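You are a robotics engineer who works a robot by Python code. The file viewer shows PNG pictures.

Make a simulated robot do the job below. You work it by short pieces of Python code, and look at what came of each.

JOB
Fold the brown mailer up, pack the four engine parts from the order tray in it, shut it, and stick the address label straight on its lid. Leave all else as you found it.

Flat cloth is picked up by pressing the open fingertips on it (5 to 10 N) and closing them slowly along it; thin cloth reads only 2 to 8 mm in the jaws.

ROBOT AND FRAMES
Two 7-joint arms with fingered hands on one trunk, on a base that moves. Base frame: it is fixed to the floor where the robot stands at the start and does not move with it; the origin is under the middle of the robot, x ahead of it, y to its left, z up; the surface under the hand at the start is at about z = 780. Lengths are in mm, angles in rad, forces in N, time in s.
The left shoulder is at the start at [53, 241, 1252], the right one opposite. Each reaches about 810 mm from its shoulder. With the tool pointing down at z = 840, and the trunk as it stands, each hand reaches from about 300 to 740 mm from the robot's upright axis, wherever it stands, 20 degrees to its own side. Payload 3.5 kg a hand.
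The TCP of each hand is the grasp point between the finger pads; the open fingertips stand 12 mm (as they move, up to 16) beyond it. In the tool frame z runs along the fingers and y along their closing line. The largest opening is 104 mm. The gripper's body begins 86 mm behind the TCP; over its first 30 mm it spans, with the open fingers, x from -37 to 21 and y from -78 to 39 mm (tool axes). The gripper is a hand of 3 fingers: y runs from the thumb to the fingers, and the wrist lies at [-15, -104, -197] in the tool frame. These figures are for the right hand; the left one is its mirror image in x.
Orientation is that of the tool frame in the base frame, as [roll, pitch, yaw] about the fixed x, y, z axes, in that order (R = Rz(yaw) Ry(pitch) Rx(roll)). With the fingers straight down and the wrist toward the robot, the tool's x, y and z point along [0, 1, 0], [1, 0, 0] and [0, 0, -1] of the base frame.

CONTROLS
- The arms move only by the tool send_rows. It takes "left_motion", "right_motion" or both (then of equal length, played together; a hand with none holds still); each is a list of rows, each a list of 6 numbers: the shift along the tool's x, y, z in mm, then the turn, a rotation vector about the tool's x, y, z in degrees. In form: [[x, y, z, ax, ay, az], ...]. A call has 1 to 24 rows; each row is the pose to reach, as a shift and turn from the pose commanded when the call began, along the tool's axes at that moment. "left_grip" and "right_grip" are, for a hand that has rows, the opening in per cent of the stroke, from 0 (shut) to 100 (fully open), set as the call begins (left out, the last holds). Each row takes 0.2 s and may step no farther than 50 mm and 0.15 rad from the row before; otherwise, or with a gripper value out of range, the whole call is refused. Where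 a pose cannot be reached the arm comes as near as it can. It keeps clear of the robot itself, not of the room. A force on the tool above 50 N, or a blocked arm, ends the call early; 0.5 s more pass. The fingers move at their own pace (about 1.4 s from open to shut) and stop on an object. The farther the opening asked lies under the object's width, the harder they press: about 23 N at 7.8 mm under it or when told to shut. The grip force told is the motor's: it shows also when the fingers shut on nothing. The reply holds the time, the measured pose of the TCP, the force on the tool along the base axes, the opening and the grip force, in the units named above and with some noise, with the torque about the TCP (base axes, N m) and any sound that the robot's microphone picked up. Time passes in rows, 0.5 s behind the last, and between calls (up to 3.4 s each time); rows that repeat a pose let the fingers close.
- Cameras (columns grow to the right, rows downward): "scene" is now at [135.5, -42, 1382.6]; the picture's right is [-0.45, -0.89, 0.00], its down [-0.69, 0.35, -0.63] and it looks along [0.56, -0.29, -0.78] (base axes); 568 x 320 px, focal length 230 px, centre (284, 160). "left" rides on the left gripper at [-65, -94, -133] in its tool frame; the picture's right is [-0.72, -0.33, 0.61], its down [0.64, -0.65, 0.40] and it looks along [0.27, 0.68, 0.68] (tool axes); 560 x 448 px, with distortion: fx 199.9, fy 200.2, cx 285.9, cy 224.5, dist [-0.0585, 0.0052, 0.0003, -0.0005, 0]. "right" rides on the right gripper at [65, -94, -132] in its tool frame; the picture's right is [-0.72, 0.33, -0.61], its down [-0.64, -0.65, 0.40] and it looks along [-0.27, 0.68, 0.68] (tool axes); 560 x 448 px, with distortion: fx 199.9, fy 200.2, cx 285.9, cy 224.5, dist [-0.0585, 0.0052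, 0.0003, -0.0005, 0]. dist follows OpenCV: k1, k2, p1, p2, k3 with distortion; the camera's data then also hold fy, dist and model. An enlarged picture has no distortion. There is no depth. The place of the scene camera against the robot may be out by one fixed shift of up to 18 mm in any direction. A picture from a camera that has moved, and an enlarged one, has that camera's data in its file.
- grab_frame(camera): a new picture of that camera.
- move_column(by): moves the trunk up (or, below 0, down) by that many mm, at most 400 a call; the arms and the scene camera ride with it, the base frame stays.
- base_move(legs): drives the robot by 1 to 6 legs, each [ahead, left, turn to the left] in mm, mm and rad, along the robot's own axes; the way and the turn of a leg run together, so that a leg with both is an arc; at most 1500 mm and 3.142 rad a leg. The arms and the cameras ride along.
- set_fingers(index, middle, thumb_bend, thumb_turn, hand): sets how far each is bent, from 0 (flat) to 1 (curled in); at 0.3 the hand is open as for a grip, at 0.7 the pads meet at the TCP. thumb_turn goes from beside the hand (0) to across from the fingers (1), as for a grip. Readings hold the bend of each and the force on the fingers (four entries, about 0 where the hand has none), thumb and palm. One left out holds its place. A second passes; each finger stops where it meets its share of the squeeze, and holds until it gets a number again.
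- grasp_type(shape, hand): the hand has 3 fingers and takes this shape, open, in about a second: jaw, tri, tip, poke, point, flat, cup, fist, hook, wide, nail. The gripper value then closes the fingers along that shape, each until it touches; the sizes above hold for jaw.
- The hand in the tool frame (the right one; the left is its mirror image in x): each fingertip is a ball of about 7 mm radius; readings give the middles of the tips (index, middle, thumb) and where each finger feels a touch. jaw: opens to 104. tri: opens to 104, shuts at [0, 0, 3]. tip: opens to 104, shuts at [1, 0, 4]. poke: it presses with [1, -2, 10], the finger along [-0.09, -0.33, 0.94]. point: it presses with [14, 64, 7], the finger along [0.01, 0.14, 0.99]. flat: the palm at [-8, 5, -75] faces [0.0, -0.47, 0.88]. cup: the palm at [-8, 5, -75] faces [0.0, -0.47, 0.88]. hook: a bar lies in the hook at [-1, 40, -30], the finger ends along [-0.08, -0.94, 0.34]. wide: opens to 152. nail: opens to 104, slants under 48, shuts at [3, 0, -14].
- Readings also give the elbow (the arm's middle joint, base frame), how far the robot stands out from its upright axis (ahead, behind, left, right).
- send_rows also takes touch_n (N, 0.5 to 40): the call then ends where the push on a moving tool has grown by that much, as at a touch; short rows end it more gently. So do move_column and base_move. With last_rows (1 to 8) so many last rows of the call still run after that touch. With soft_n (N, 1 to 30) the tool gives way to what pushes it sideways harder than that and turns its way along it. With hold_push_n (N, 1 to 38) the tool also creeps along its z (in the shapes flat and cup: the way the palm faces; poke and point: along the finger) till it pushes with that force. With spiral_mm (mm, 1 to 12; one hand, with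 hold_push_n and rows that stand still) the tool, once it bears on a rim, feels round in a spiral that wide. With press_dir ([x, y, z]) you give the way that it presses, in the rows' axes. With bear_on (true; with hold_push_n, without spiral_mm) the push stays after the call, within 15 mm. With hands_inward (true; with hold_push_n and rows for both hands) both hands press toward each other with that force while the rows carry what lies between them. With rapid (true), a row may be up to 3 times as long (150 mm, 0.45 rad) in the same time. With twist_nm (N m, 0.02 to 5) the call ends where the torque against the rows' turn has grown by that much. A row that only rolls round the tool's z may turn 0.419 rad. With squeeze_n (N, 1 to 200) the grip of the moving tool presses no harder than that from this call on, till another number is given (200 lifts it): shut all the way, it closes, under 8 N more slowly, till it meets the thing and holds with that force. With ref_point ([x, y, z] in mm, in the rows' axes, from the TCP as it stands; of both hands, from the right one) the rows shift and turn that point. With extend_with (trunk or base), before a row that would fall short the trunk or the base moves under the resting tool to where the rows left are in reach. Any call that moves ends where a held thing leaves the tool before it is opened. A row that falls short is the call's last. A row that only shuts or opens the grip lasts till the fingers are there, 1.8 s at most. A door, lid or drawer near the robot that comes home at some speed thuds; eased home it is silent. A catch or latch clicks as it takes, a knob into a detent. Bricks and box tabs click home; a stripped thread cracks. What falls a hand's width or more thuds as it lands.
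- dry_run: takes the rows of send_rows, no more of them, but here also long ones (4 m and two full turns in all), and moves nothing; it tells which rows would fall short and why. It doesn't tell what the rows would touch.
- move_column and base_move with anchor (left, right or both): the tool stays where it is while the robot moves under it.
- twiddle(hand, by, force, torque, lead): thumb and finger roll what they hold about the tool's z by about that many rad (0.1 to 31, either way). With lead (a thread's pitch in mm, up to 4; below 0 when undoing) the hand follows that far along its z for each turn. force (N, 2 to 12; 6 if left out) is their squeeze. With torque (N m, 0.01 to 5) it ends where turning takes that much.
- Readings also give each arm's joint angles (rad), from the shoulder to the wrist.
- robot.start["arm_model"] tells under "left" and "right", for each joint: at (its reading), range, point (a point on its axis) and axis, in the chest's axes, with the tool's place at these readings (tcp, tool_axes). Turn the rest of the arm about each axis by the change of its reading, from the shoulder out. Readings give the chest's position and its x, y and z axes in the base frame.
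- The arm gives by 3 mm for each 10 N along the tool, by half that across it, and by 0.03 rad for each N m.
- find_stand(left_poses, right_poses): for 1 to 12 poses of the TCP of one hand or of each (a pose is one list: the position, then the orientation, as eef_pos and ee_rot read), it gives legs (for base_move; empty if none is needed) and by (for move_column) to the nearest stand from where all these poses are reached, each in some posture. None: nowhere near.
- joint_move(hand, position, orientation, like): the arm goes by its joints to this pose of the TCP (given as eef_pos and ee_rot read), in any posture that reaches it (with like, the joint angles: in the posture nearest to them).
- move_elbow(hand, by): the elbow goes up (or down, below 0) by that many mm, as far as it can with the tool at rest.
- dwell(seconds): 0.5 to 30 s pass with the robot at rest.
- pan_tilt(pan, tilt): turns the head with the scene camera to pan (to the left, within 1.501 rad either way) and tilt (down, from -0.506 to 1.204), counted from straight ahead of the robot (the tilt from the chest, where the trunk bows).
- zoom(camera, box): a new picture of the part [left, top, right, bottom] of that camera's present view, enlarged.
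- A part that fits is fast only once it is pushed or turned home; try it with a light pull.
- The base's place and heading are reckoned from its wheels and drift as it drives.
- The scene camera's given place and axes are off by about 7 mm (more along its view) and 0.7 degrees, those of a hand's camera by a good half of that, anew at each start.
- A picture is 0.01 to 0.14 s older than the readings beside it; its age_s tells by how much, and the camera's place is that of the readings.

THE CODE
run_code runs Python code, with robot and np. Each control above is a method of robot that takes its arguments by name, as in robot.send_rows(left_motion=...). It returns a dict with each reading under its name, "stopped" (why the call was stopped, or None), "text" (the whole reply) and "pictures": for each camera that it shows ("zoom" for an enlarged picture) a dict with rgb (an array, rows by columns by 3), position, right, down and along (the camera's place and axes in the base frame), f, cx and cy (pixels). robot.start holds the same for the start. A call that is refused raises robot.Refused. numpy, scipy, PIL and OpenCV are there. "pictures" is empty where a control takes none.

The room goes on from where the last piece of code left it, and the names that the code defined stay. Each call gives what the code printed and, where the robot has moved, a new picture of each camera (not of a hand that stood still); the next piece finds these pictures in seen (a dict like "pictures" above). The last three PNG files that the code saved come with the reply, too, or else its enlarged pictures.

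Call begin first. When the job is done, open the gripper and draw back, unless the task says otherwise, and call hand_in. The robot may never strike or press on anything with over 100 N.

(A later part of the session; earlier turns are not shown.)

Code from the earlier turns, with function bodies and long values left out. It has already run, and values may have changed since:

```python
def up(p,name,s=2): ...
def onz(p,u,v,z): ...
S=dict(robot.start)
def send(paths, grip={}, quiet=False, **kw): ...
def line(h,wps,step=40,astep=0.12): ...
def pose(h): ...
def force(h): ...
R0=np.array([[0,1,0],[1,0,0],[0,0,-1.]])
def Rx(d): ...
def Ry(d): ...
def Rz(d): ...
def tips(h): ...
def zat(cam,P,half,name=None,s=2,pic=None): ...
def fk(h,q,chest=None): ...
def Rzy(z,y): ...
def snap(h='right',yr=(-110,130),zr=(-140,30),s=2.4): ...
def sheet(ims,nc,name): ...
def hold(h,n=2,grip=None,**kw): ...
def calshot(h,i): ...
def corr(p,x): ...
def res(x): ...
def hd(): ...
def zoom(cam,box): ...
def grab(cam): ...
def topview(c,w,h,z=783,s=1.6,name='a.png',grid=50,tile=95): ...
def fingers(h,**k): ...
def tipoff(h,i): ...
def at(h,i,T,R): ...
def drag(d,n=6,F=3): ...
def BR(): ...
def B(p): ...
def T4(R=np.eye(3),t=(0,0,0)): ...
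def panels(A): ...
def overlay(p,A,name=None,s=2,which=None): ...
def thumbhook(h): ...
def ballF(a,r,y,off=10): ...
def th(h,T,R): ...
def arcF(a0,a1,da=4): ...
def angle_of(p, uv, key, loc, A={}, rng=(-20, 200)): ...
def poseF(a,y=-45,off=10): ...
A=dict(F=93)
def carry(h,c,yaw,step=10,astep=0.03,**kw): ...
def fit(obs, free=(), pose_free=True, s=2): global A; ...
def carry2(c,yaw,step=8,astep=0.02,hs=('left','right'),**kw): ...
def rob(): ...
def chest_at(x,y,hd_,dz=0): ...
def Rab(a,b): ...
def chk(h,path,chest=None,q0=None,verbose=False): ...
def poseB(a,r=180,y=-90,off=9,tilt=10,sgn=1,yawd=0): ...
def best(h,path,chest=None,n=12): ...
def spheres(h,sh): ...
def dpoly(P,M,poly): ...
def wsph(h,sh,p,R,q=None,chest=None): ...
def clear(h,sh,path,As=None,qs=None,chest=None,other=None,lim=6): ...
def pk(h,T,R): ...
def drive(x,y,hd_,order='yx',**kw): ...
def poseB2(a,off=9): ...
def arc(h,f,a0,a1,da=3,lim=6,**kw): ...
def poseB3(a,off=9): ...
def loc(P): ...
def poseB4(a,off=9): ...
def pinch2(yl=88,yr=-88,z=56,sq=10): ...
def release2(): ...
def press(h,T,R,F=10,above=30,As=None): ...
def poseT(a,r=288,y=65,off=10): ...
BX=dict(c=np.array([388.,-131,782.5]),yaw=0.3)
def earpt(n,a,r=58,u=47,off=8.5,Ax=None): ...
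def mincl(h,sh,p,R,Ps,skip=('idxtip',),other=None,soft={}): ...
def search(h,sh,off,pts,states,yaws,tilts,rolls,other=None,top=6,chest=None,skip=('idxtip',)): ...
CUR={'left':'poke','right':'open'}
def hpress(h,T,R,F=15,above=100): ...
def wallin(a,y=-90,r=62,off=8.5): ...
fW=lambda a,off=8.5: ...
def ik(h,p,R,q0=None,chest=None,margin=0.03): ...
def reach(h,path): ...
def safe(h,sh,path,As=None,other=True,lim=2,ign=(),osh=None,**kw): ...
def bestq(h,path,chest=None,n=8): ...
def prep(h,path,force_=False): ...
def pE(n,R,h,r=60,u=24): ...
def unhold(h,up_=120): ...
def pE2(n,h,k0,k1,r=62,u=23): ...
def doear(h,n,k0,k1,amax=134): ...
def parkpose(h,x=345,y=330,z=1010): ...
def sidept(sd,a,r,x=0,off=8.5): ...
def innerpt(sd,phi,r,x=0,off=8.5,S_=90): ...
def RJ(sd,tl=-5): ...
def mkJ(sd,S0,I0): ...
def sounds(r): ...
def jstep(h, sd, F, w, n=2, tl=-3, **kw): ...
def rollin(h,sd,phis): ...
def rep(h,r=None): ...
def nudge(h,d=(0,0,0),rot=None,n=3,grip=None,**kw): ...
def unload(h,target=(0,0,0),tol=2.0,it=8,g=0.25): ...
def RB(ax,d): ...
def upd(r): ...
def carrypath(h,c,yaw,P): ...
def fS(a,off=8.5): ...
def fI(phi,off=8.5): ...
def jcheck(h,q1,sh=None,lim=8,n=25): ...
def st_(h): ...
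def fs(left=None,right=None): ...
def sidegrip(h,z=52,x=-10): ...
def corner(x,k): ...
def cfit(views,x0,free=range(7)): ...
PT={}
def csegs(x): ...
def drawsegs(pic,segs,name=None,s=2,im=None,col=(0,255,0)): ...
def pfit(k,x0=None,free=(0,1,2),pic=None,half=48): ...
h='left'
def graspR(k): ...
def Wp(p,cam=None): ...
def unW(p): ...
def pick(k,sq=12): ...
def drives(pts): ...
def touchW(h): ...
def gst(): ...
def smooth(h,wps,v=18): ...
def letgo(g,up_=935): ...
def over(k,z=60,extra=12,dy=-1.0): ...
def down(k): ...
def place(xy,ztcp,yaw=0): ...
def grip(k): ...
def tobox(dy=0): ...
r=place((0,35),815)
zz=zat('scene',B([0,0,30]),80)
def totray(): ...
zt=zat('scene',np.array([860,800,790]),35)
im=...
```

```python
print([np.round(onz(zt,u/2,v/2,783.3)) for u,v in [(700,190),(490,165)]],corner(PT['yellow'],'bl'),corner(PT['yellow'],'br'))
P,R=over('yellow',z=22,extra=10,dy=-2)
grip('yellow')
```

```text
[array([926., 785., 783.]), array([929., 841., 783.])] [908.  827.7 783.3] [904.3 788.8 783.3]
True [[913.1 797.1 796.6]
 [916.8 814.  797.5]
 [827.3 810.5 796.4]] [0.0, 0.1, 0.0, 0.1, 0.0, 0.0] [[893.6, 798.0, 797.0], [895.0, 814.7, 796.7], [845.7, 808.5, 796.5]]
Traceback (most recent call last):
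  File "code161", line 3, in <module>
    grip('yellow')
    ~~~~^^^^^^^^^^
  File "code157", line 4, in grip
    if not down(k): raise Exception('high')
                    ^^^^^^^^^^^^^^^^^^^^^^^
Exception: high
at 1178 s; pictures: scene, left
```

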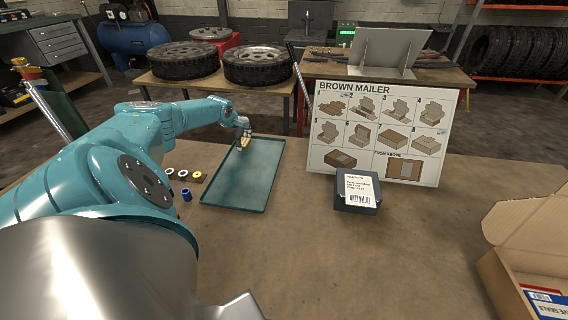

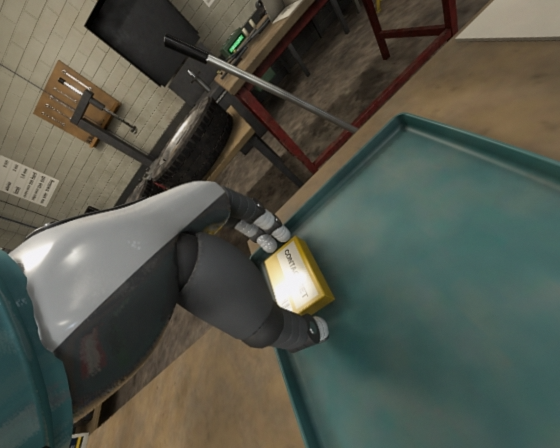

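```python
p0,R=pose(h); send({h:[(p0+[-2.5,0,1],R)]*2},quiet=True); print(tips(h))
grip('yellow')
```

```text
[[911.8 797.  796.2]
 [915.4 813.9 797.1]
 [825.9 810.4 796. ]]
True [[911.7 797.3 791.2]
 [913.9 813.4 791.8]
 [825.8 810.9 791. ]] [0.0, 0.3, 0.0, 0.0, 0.1, 0.0] [[892.1, 798.2, 791.6], [893.6, 815.0, 791.3], [844.2, 808.8, 791.1]]
t 1182.1 w 53.4 [7.1, 4.3, 0.0, 0.0, 13.9, 0.0] [[-5.4, 26.7, 4.5], [11.6, 26.8, 4.0], [-1.5, -35.4, 5.0]] [869. 807. 795.]
[[895.5, 799.1, 790.9], [897.1, 816.0, 791.4], [834.0, 808.4, 789.4]]
t 1183.2 w 53.0 [7.5, 5.0, 0.0, 0.0, 12.3, 0.0] [[-5.3, 26.8, 3.4], [11.5, 28.8, 4.5], [0.2, -32.9, 2.5]] [869. 808. 805.]
t 1186.7 w 53.0 [7.4, 4.9, 0.0, 0.0, 12.3, 0.0] [[-5.5, 26.6, 3.9], [10.7, 27.3, 3.6], [0.1, -32.2, 3.1]] [869. 808. 805.]
[-0.09, 0.02, -0.26]
at 1187 s; pictures: scene, left, a.png
```

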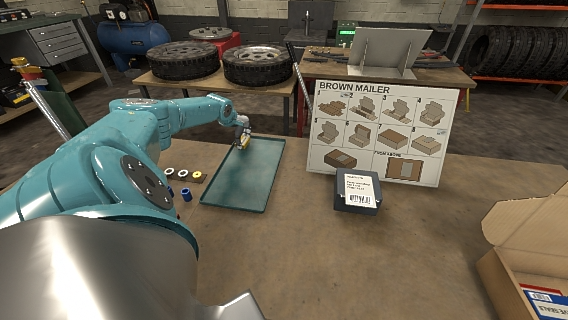

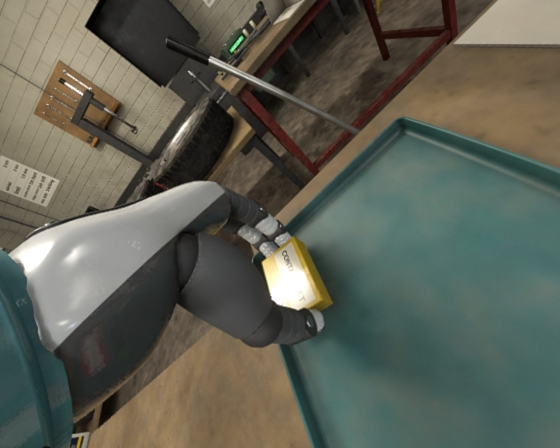

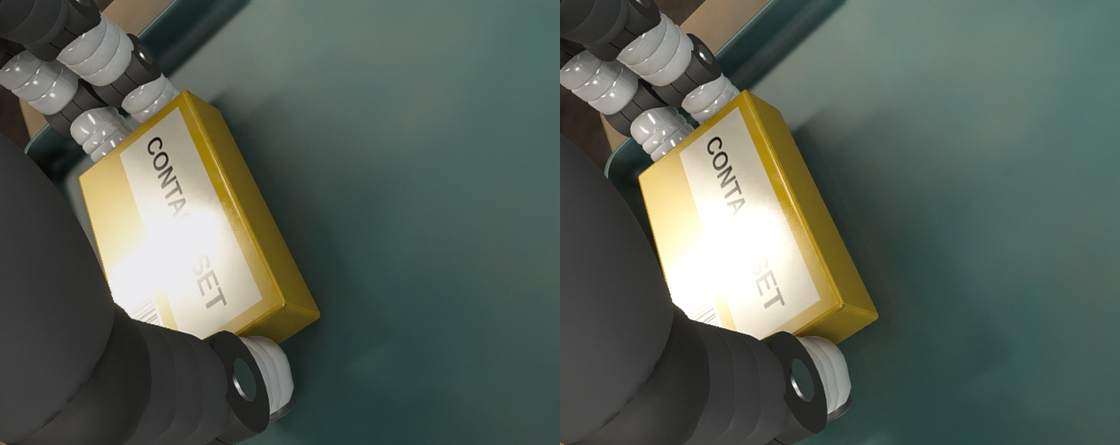

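```python
CUR[h]=55.
tobox(dy=-50)
zz=zat('scene',B([0,0,60]),110); overlay(zz,A,'ov.png')
```

```text
t 1193.1 w 52.9 [7.8, 4.1, 0.1, 0.0, 12.0, 0.0] [[-5.8, 27.2, 4.3], [11.8, 26.8, 3.5], [0.9, -32.9, 1.9]] [604. 553. 928.]
drive None [-185.3   65.1  -47. ]
t 1198.6 w 53.3 [7.5, 4.3, 0.1, 0.0, 12.0, 0.1] [[-5.9, 26.4, 3.2], [11.6, 27.5, 4.0], [2.1, -32.8, 2.8]] [393.  19. 929.]
at 1199 s; pictures: scene, right, left, ov.png
```

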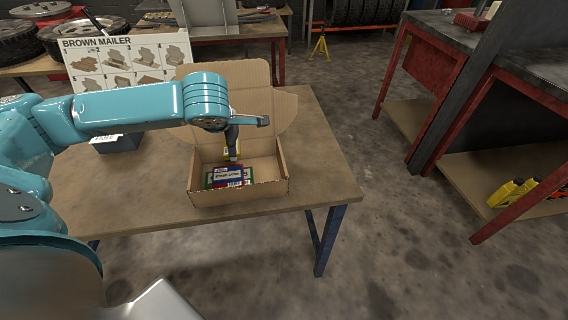

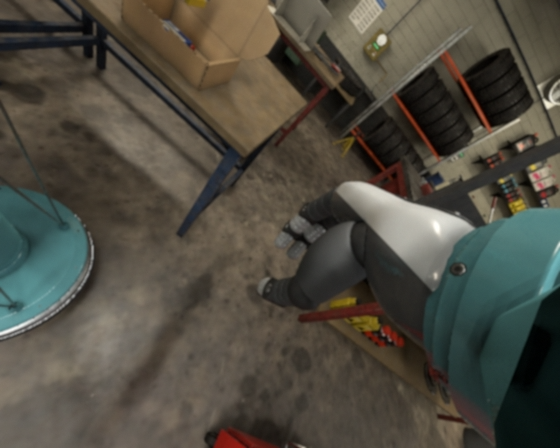

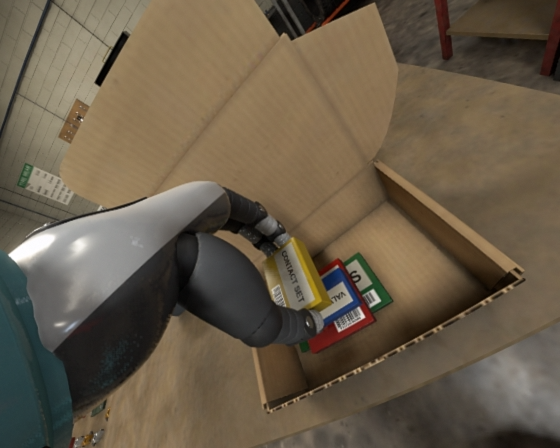

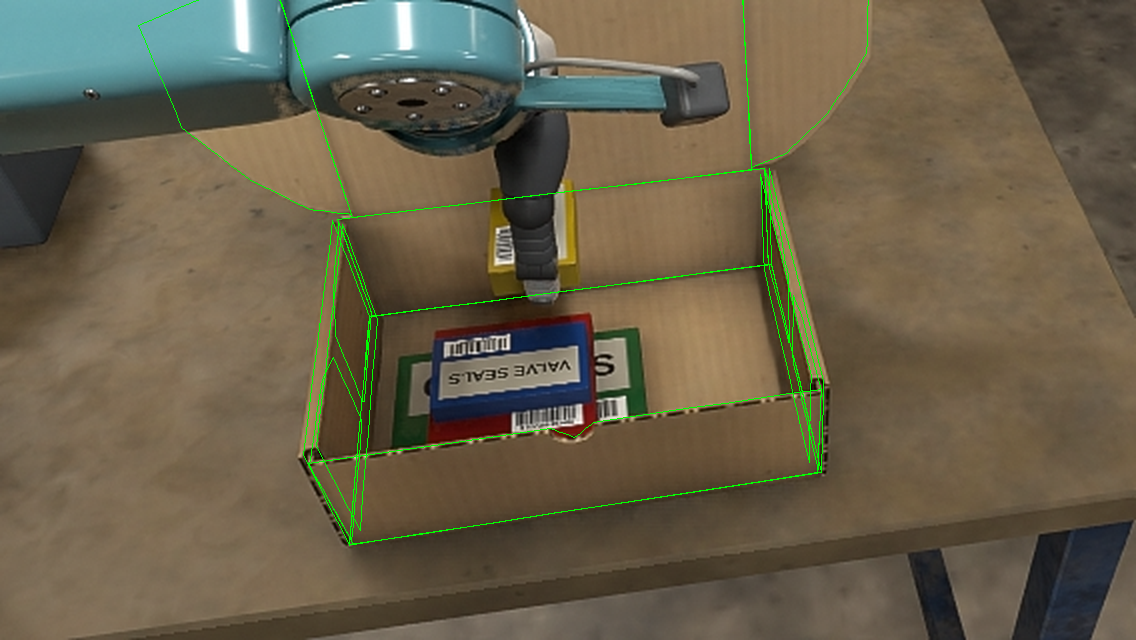

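```python
BX['c'][:2]+=[-0.3,-1.2]
r=place((0,-68),795)
if r['stopped'] and pose(h)[0][2]<801: letgo(68)
zz=zat('scene',B([0,0,30]),80); up(zz,'a.png')
```

```text
True [ -0.8 -67.5  13.2] [ 0.1 -0.2  0.1] [[432.9, -57.2, 792.1], [434.6, -41.0, 792.8], [373.8, -50.8, 792.0]]
None [ 0.5 -0.6  0.6]
at 1209 s; pictures: scene, left, a.png
```

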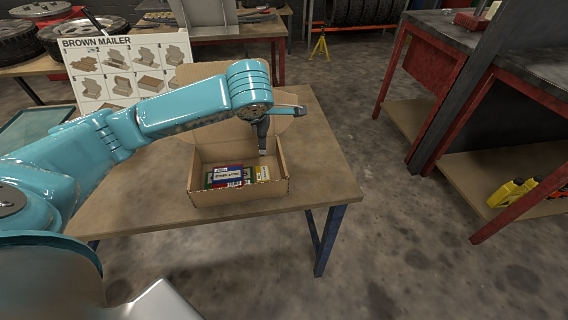

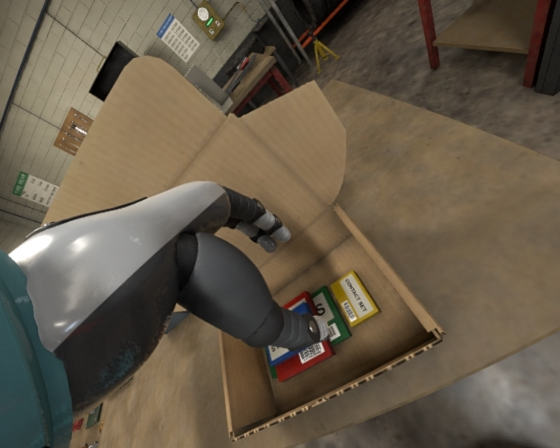

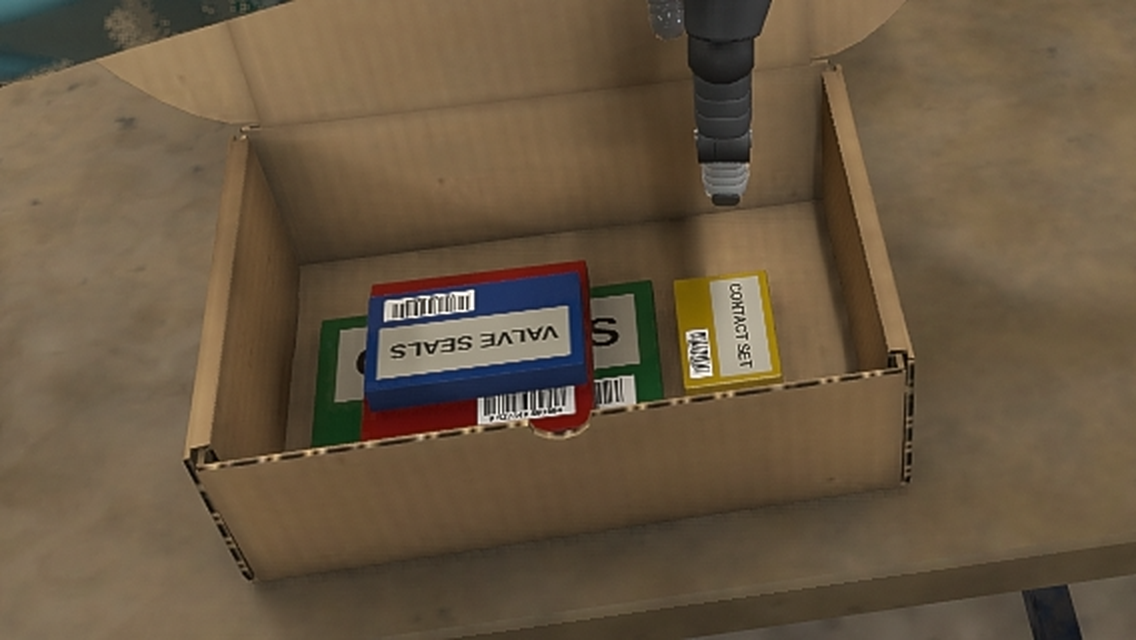

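```python
p0,R=pose(h)
safe(h,CUR[h],line(h,[(np.array([345,-40,975.]),Rz(-15)@R0),(np.array([310,-20,990.]),Rz(-60)@R0)],step=30))
r=upd(robot.base_move(legs=[[0,0,float(np.radians(46))]])); print(r['stopped'],rob())
drive(-120,BX['c'][1],BX['yaw'],order='d')
upd(robot.pan_tilt(pan=0,tilt=0.8))
print(pose('left')[0],pose('right')[0])
zz=zat('scene',B([30,0,150]),170); overlay(zz,A,'ov.png')
```

```text
None [-184.2   66.3   -1.6]
drive None [-121.5    9.9   -2.1] [472.0, 240.0, 607.0, 606.0]
[285.8 305.8 987.4] [ 279.3 -280.1  999.1]
at 1217 s; pictures: scene, right, left, ov.png
```

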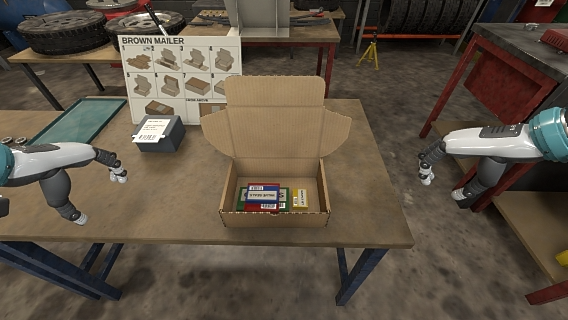

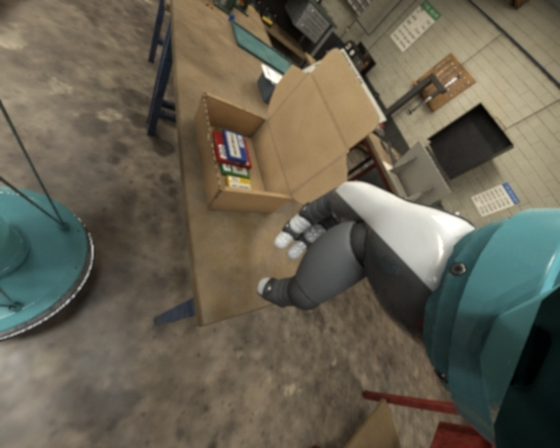

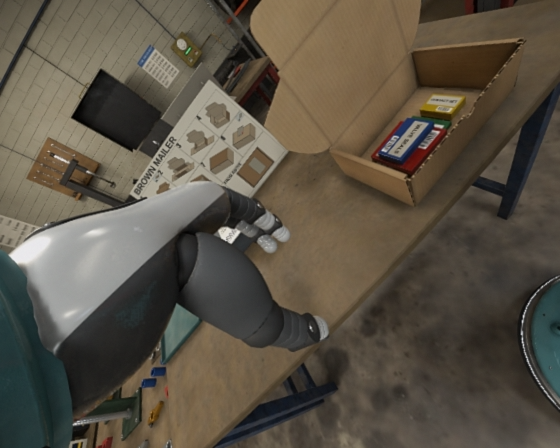

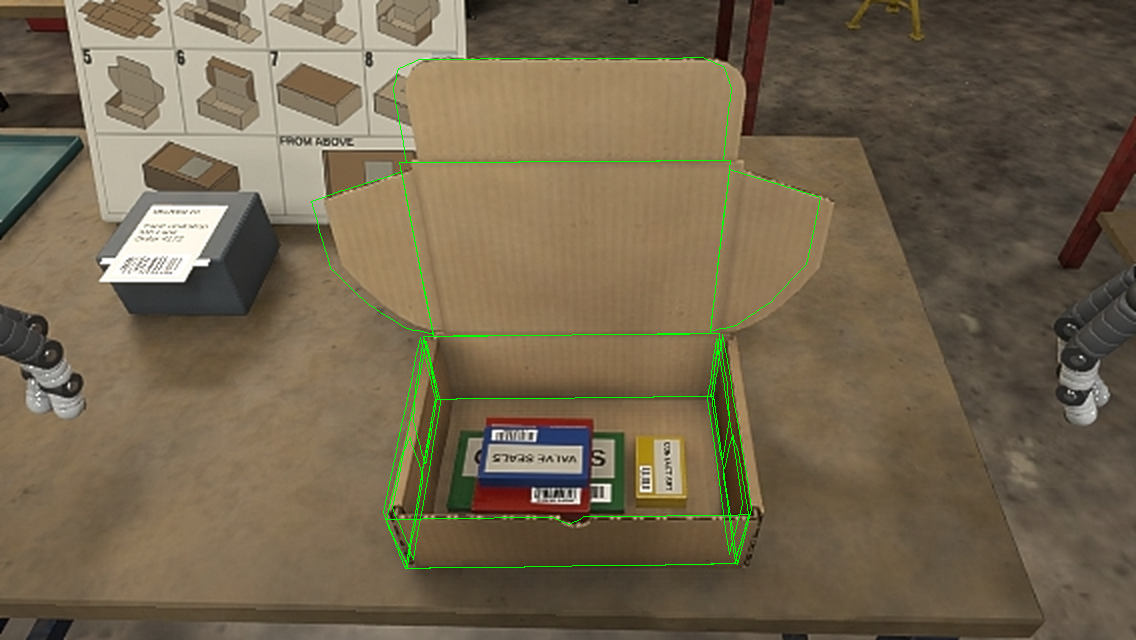

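```python
fit([(zz,'F',(-77,123),(391,518)),(zz,'F',(-77,-123),(759,515)),(zz,'base',(-82,125),(411,568)),(zz,'base',(-82,-125),(748,566)),(zz,'F',(-66.5,0),(575,526)),
 (zz,'DL',(129,68.5),(325,200)),(zz,'DR',(129,-68.5),(834,201)),(zz,'Lid',(159,115),(413,161)),(zz,'Lid',(159,-115),(742,161))],free=('Lid',))
def flappt(sd,th,a,b,off=0,lid=None):
    s=1 if sd=='L' else -1; M=panels({**A,'D'+sd:th,**({} if lid is None else {'Lid':lid})})['D'+sd][0]
    return (M@[a,s*b,-off,1])[:3]
print(loc(flappt('L',0,100,48,10)),loc(flappt('L',90,100,48,10)),loc(flappt('R',130,100,48,10)))
def fP(sd,lag=0.85,a=105,b=47,y0=0):
    s=1 if sd=='L' else -1
    def f(th): return flappt(sd,th,a,b)+[0,0,3.5], BR()@Rz(s*(y0+lag*th))@R0
    return f
for hh,sd in(('left','L'),('right','R')):
    f=fP(sd); ths=np.linspace(0,80,9); pth=[f(t) for t in ths]
    o=bestq(hh,[(pth[0][0]+[0,0,60],pth[0][1])]+pth); print(hh,[(x[0],x[1],np.round(x[2][0],2).tolist(),np.round(x[2][-1],2).tolist()) for x in o[:2]])
    print(clear(hh,'shut',pth,[{**A,'D'+sd:t} for t in ths],lim=12))
```

```text
fit [407.2   9.1 782.5] -1.9 {'Lid': -2.7} res [ 2.5 -0.  -0.8  2.2  1.6 -0.9 -2.3  0.8  1.2 -0.5 -1.  -0.7 -1.  -0.9 -0.7  0.3  0.5  0.6]
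[104.9 163.  176. ] [ 47.2 125.  181.5] [ 52.  -91.8 181. ]
left [(np.float64(0.0), np.float64(0.34), [1.91, 0.63, -1.69, 1.57, -1.96, 1.2, -2.11], [2.01, 0.16, -2.04, 1.33, -1.68, 1.66, -0.85]), (np.float64(0.0), np.float64(0.3), [1.76, 0.64, -1.46, 1.57, 1.08, -1.32, 0.97], [1.97, 0.18, -1.98, 1.33, 1.41, -1.71, 2.28])]
{'idx/DL': (-2.3, 8), 'idxtip/DL': (-3.9, 8), 'mid/DL': (0.8, 0), 'midtip/DL': (-2.8, 0), 'thb/DL': (0.7, 8), 'thbtip/DL': (-1.9, 8)}
right [(np.float64(0.0), np.float64(0.29), [1.78, 0.56, -1.49, 1.54, 1.07, -1.33, 1.02], [1.96, 0.09, -1.97, 1.25, 1.43, -1.72, 2.28]), (np.float64(0.1), np.float64(0.29), [1.54, 0.51, -1.14, 1.54, 0.88, -1.51, 0.89], [1.96, 0.09, -1.97, 1.25, 1.43, -1.72, 2.28])]
{'idx/DR': (-2.3, 8), 'idxtip/DR': (-3.9, 8), 'mid/DR': (0.8, 0), 'midtip/DR': (-2.8, 0), 'thb/DR': (0.7, 8), 'thbtip/DR': (-1.9, 8)}
at 1217 s; pictures: none, as the robot has not moved
```

```python
r=upd(robot.move_column(by=80)); print(r['stopped'],pose('left')[0],pose('right')[0])
hold('right',7,0,squeeze_n=10); CUR['right']='shut'
hold('left',3,30,squeeze_n=200); CUR['left']=30.
hpress('right',B([0,-66,15+12]),BR()@Rz(65)@R0,F=16,above=120)
h='left'; sd='L'; f=fP(sd); P,R=f(0)
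safe(h,30.,line(h,[(np.array([400,250,1070.]),BR()@Rz(-20)@R0),(P+[0,0,70],R)],step=35))
print(S['left_joint angles'],[loc(t) for t in tips(h)])
zz=zat('scene',B([30,0,150]),170); overlay(zz,A,'ov.png')
```

```text
None [ 285.6  304.5 1067.8] [ 281.4 -279.4 1079.9]
hold right [  1.6 -64.3  28.4] [-2.8 -2.5 15.3] [0.1, 0.1, 0.0, 0.0, 21.4, 0.0]
[1.168, 0.426, -0.82, 1.431, 0.602, -1.471, 0.654] [array([120.8, 156.8, 249.1]), array([120.5, 175.1, 248.5]), array([ 74.8, 164.3, 249.1])]
at 1231 s; pictures: scene, right, left, ov.png
```

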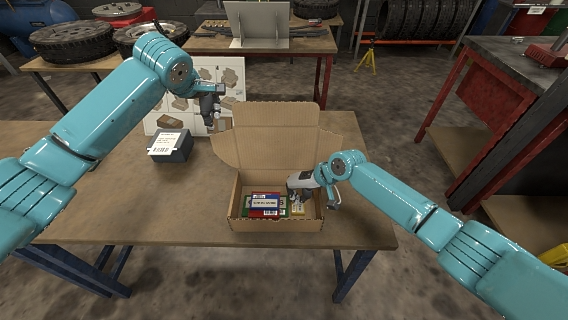

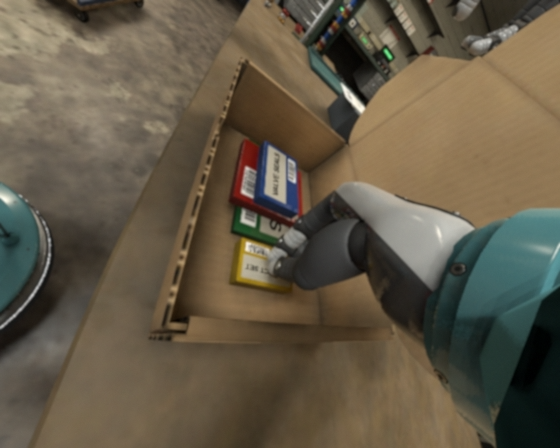

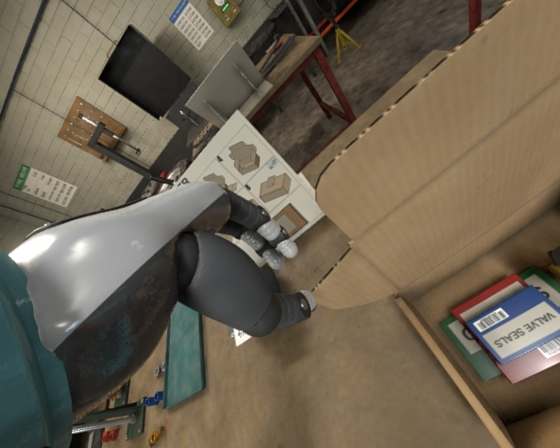

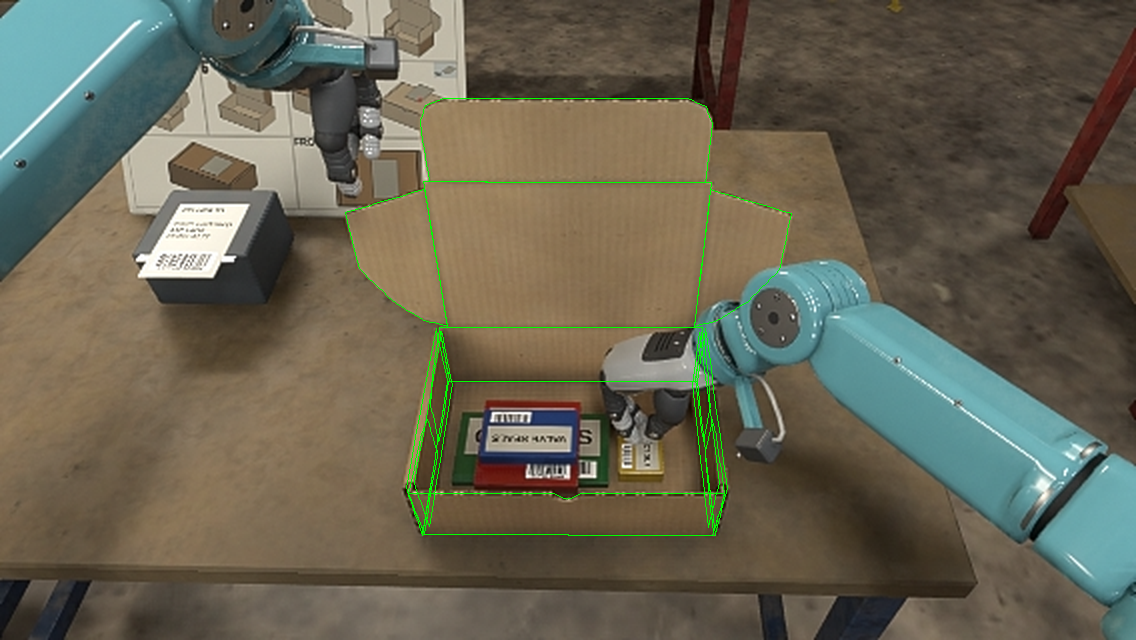

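```python
f=fP(sd,lag=1.0,a=108,b=46); P,R=f(0)
r=send({h:line(h,[(P+[-2,0,0],R)],step=12)},touch_n=2.5,quiet=True); print(r['stopped'])
if not r['stopped']:
    r=hold(h,6,0,squeeze_n=18); st_(h); CUR[h]='shut'
    ok=arc(h,f,0,40,5,lim=8); st_(h)
zz=zat('scene',B([30,60,150]),120); overlay(zz,{**A,'DL':40},'ov.png')
```

```text
None
fing [ 97.4 162.5 185.3] thumb [ 85.6 160.8 186.8] w 0.5 ff [10.0, 5.8, 0.1, 0.1, 15.6, 0.0] F [-0.3  0.5 -0.1] other [-2.6 -2.7 14.8]
40 None F [ 1.3  2.5 -3. ] [8.7, 8.5, 0.0, 0.1, 14.8, 0.0] err [-0.1  0.2  1.2] other [-3.2 -2.9 16.5]  []
fing [ 69.7 156.3 188.7] thumb [ 60.1 147.  190.7] w 1.0 ff [8.7, 8.5, 0.0, 0.1, 14.8, 0.0] F [ 1.2  2.5 -3. ] other [-3.1 -3.  16.5]
at 1240 s; pictures: scene, left, ov.png
```

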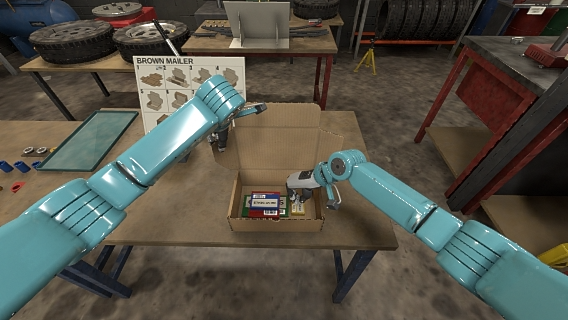

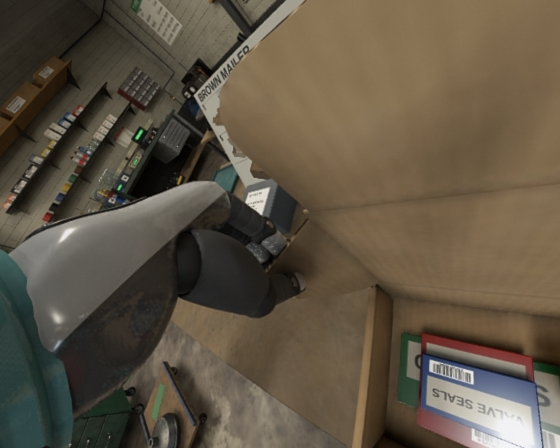

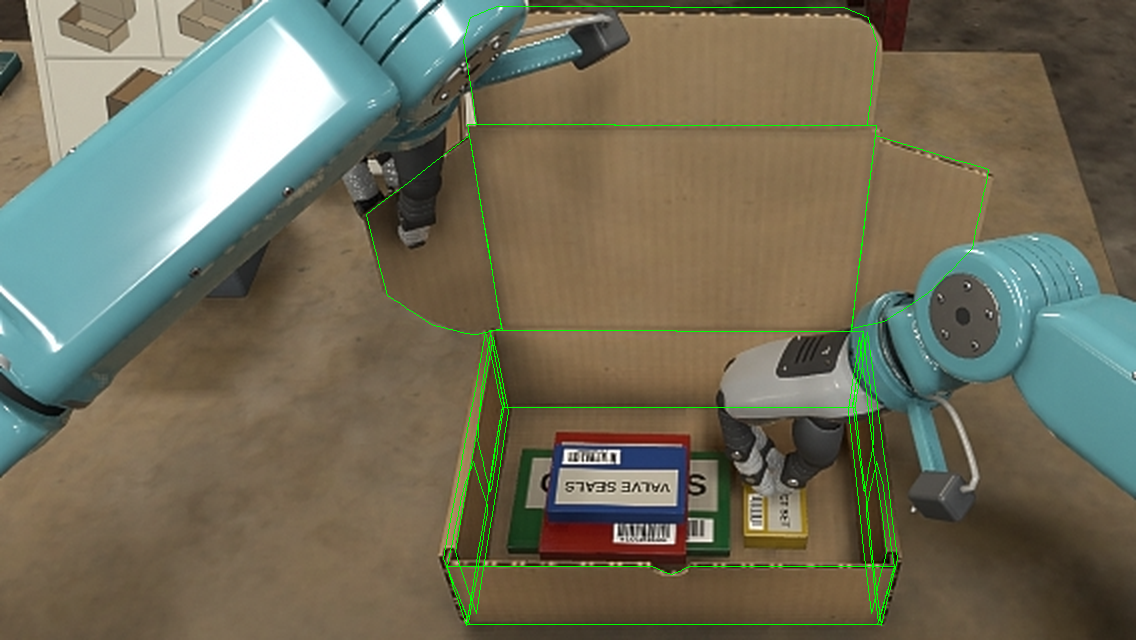

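```python
def f2(th,sd='L'):
    s=1 if sd=='L' else -1
    return flappt(sd,th,108,46)+[0,0,3.0], BR()@Rz(s*np.interp(th,[0,40,85],[0,40,52]))@R0
ths=np.linspace(40,85,6); print(clear(h,'shut',[f2(t) for t in ths],[{**A,'DL':t} for t in ths],lim=25))
hold(h,1,0,squeeze_n=8)
ok=arc(h,f2,40,85,5,lim=8); st_(h)
zz=zat('scene',B([30,60,150]),120); overlay(zz,{**A,'DL':85},'ov.png')
```

```text
{'idx/DL': (-5.3, 5), 'idxtip/DL': (-6.3, 5), 'mid/DL': (1.1, 0), 'midtip/DL': (-2.7, 0), 'thb/DL': (-0.7, 5), 'thbtip/DL': (-2.9, 5), 'idx/Lid': (22.6, 5), 'palm/T': (23.4, 5)}
85 None F [ 0.8  3.2 -1.3] [8.4, 0.9, 0.0, 0.1, 5.5, 0.1] err [ 1.1  2.  -0.9] other [-0.4 -3.9 17.3]  []
fing [ 52.8 127.6 188.2] thumb [ 46.9 115.6 189. ] w 1.9 ff [8.4, 0.9, 0.0, 0.1, 5.5, 0.1] F [ 0.7  3.2 -1.3] other [-0.2 -3.9 17.3]
at 1244 s; pictures: scene, left, ov.png
```

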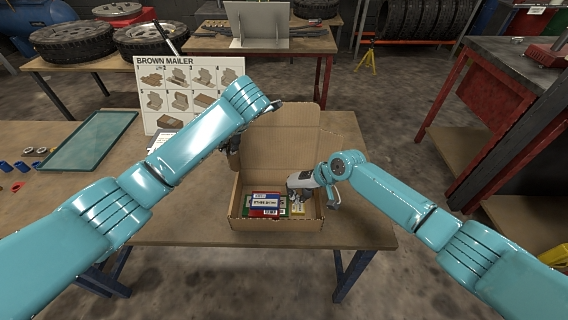

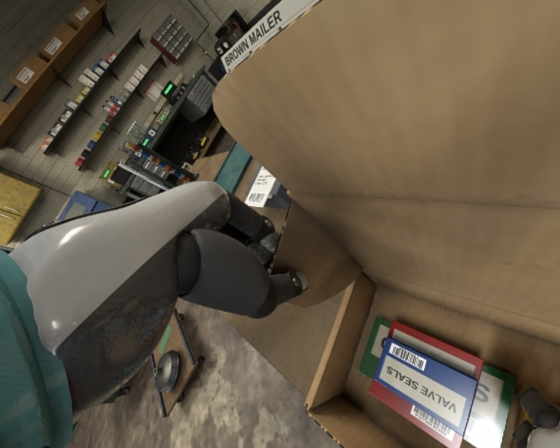

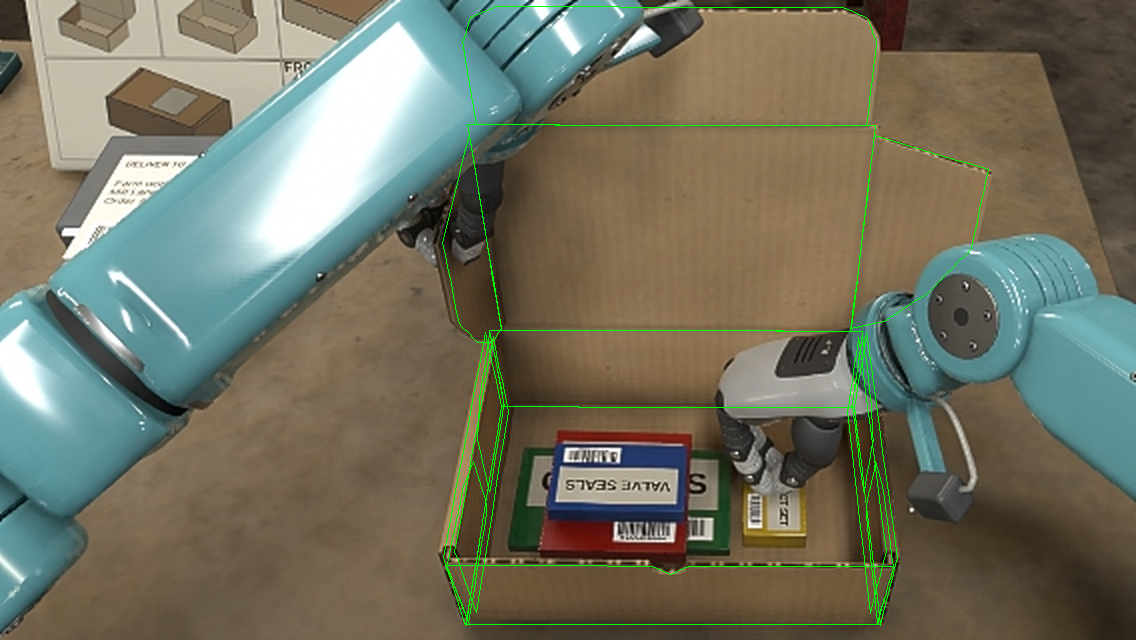

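```python
hold(h,4,48,squeeze_n=200); CUR[h]=48.
IO=tipoff(h,0); print(IO,[loc(t) for t in tips(h)])
def fQ(sd,IO,a=92,b=50):
    s=1 if sd=='L' else -1
    def f(th,off=7.8):
        R=BR()@Rx(-s*np.interp(th,[40,90],[6,10]))@Ry(np.interp(th,[40,90,130],[6,0,-3]))@Rz(s*np.interp(th,[40,130],[12,5]))@R0
        return flappt(sd,th,a,b,off)-R@IO,R
    return f
f=fQ(sd,IO); ths=np.linspace(40,132,9); pth=[f(t) for t in ths]
o='right'; oth=wsph(o,'shut',*pose(o),S[o+'_joint angles']); w,m,qs=chk(h,line(h,pth[:1])+pth); print(w,m)
print(clear(h,48.,pth,[{**A,'DL':t} for t in ths],qs=qs[-9:],other=oth,lim=12))
zz=zat('scene',B([30,60,150]),120); overlay(zz,{**A,'DL':50},'ov.png')
```

```text
[-6.  31.7  4.3] [array([ 74.6, 141.1, 187.5]), array([ 61.4, 152.1, 188. ]), array([ 29.9,  94.1, 188.4])]
0.1 0.21
{'idx/DL': (-0.8, 1), 'idxtip/DL': (-0.4, 0), 'mid/DL': (10.2, 0), 'midtip/DL': (7.4, 0)}
at 1246 s; pictures: scene, left, ov.png
```

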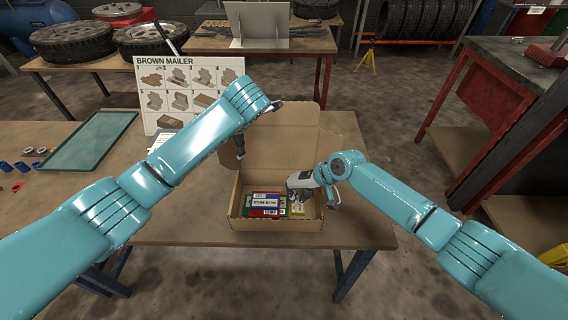

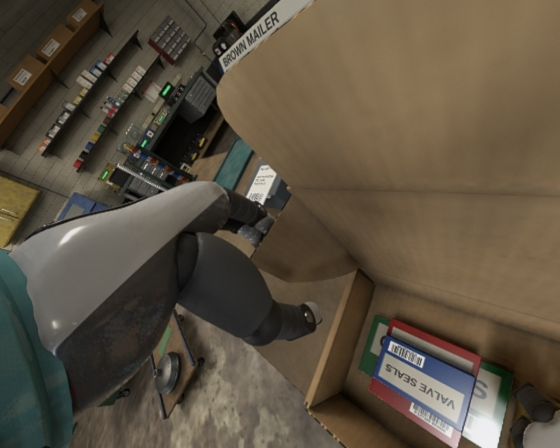

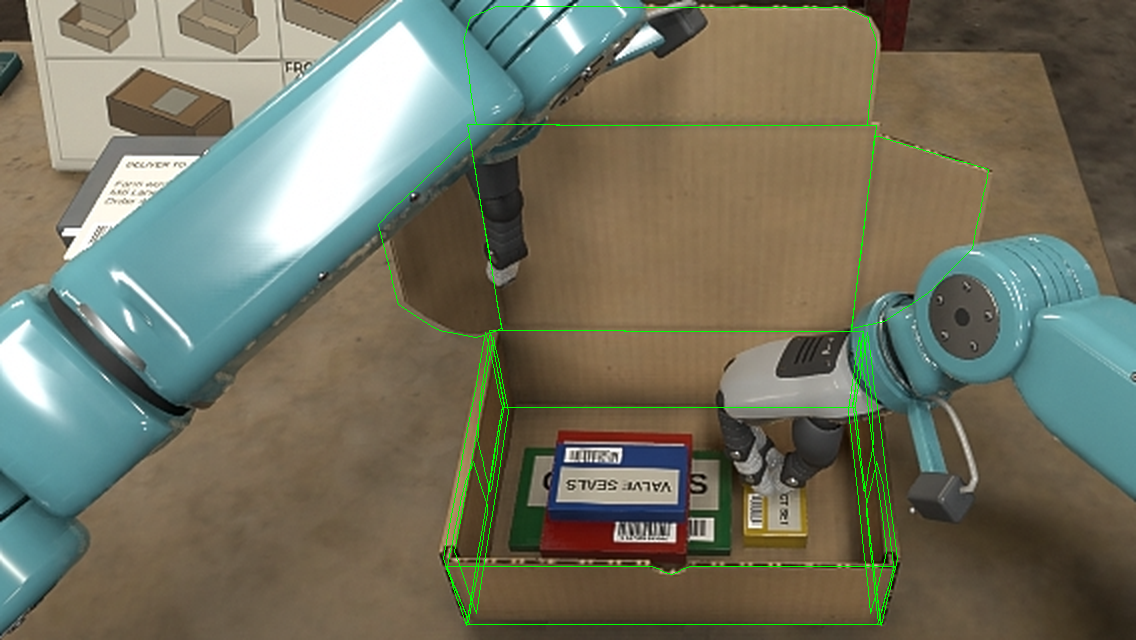

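```python
p0,R=pose(h); BX['c'][:2]+=BR()[:2,:2]@[1.5,-0.5]
pa=flappt(sd,32,108,45,10)-R@IO
r=send({h:line(h,[(pa,R),f(35,11)],step=10,astep=0.1)},quiet=True); print(r['stopped'],force(h),S[h+'_finger forces'])
ok=arc(h,f,40,80,5,lim=7); print(touchW(h)[0] and loc(np.array(touchW(h)[0])))
if ok: ok=arc(h,f,80,112,4,lim=7); print(touchW(h)[0] and loc(np.array(touchW(h)[0])))
zz=zat('scene',B([30,60,150]),120); overlay(zz,{**A,'DL':112},'ov.png')
```

```text
None [-0.1  0.2  0.2] [0.0, 0.0, 0.1, 0.0, 0.0, 0.0]
80 None F [0.4 1.7 0.2] [1.8, 0.1, 0.0, 0.0, 0.0, 0.1] err [-1.2 -1.  -2.2] other [ 0.3 -3.  15.3]  []
[ 44.4 125.6 171. ]
112 None F [ 0.3  2.9 -0.6] [2.2, 0.0, 0.0, 0.0, 0.0, 0.0] err [-0.   2.   1.7] other [-0.3 -2.5 16.2]  []
[ 52.9 102.5 190.8]
at 1253 s; pictures: scene, left, ov.png
```

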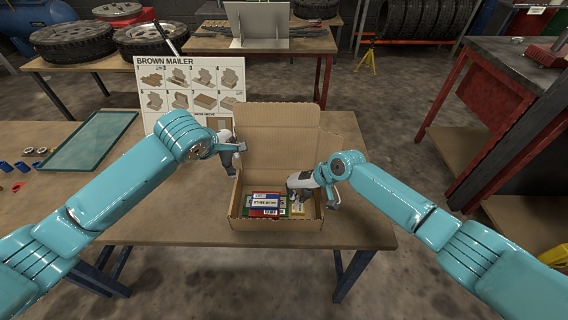

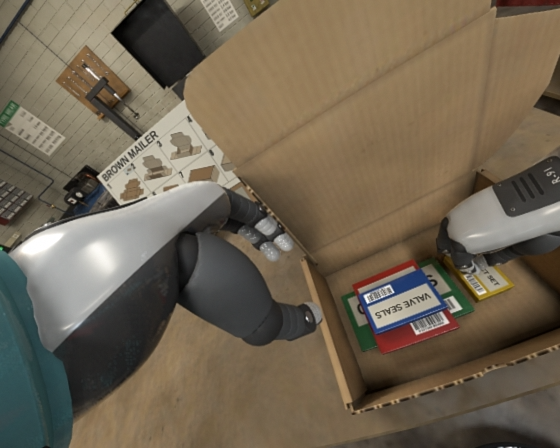

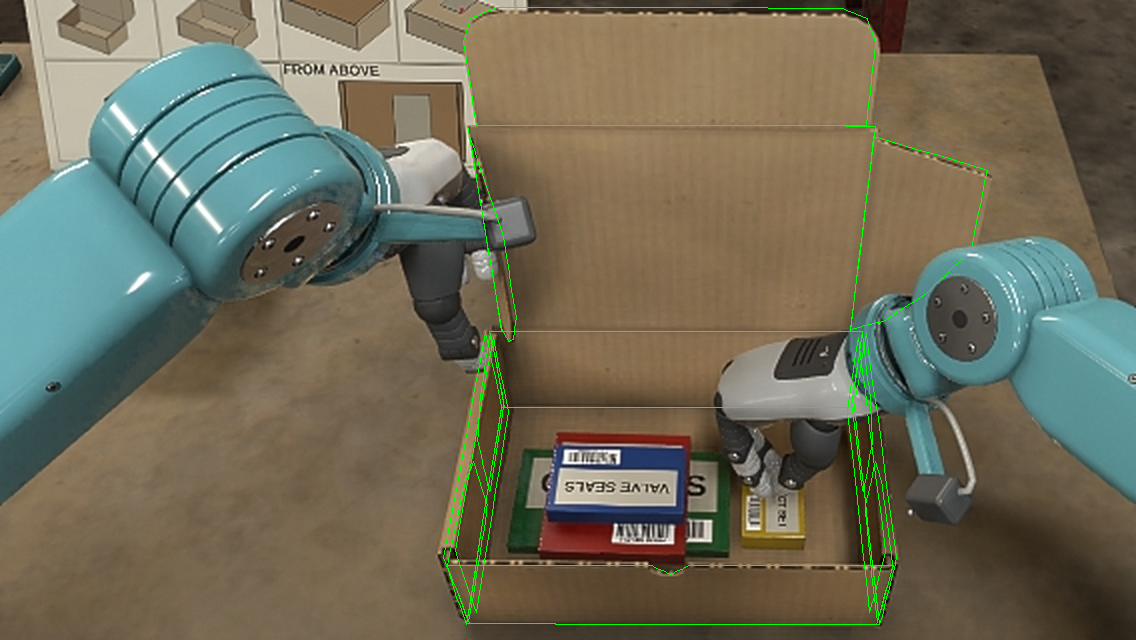

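```python
ok=arc(h,f,112,132,4,lim=7); print(touchW(h)[0] and loc(np.array(touchW(h)[0])))
zz=zat('scene',B([30,60,150]),120); overlay(zz,{**A,'DL':132},'ov1.png')
ok=arc(h,f,132,68,8,lim=7)
zz=zat('scene',B([30,60,150]),120); overlay(zz,{**A,'DL':90},'ov.png')
```

```text
132 None F [0.4 1.9 1. ] [2.2, 0.0, 0.0, 0.1, 0.0, 0.0] err [-0.4 -1.4 -1.4] other [ 0.5 -2.2 16. ]  []
[ 63.1  82.1 186.1]
68 None F [-0.8 -0.4  0.5] [0.0, 0.0, 0.0, 0.0, 0.0, 0.0] err [ 0.1 -0.6  0.7] other [-0.6 -2.4 15.9]  []
at 1258 s; pictures: scene, left, ov1.png, ov.png
```

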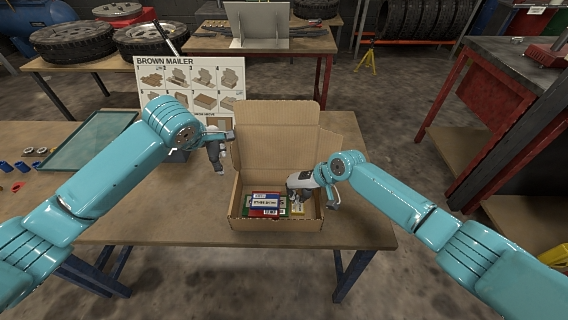

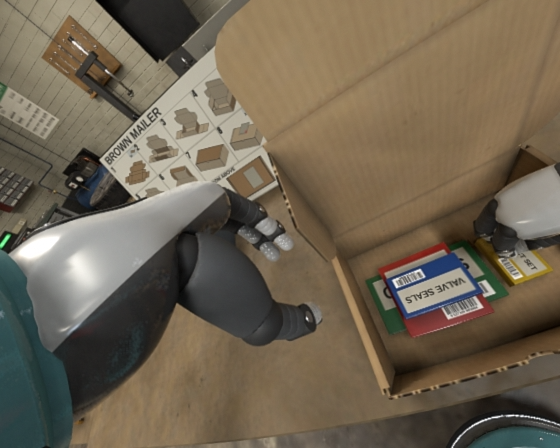

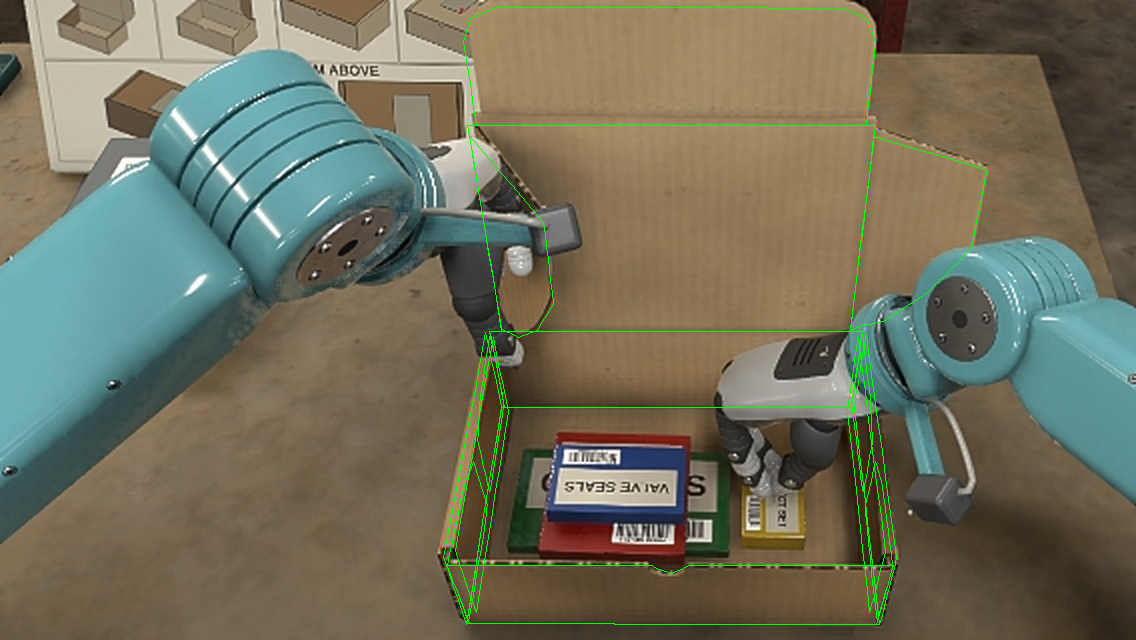

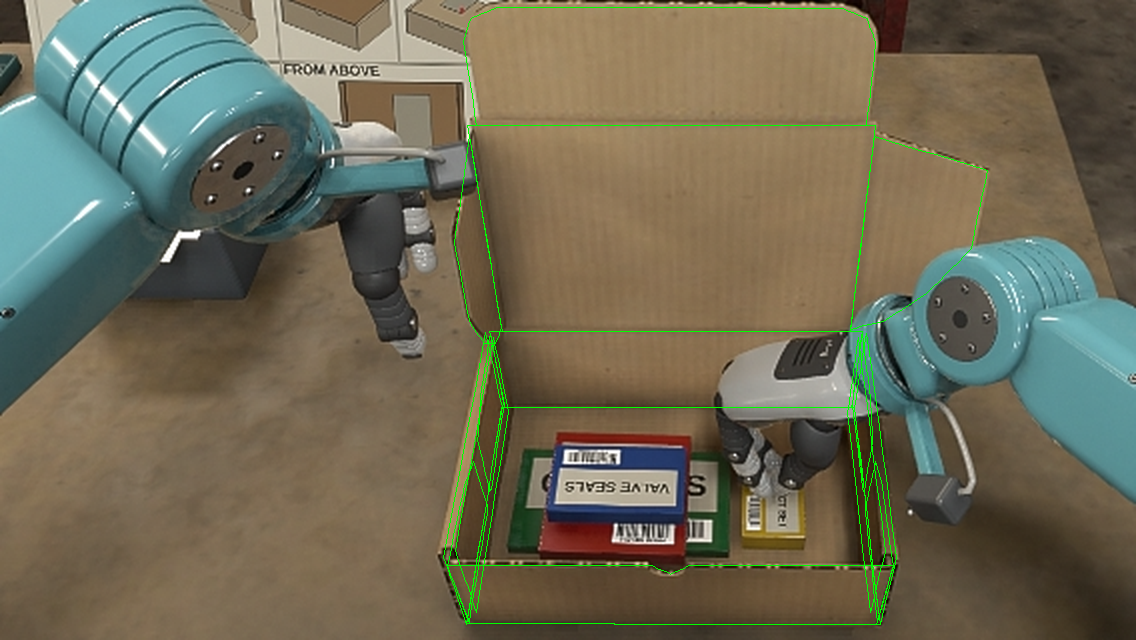

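```python
ok=arc(h,f,68,135.5,7,lim=7); print(S[h+'_finger forces'])
ok=arc(h,f,135,65,10,lim=7)
safe(h,48.,line(h,[(B([10,230,200]),BR()@Rz(-30)@R0)],step=30),{**A,'DL':90})
A['DL']=90
zz=zat('scene',B([60,110,150]),80); overlay(zz,A,'ov.png'); up(zz,'a.png')
```

```text
135.5 None F [-0.3  3.1  0.4] [2.3, 0.0, 0.1, 0.1, 0.0, 0.0] err [0.8 2.2 0.7] other [ 0.2 -2.2 15.3]  []
[2.3, 0.0, 0.1, 0.1, 0.0, 0.0]
65 None F [-0.5 -0.6 -0.8] [0.1, 0.0, 0.0, 0.0, 0.0, 0.0] err [-1.6 -0.1 -1. ] other [-0.7 -2.2 15.7]  []
at 1265 s; pictures: scene, left, ov.png, a.png
```

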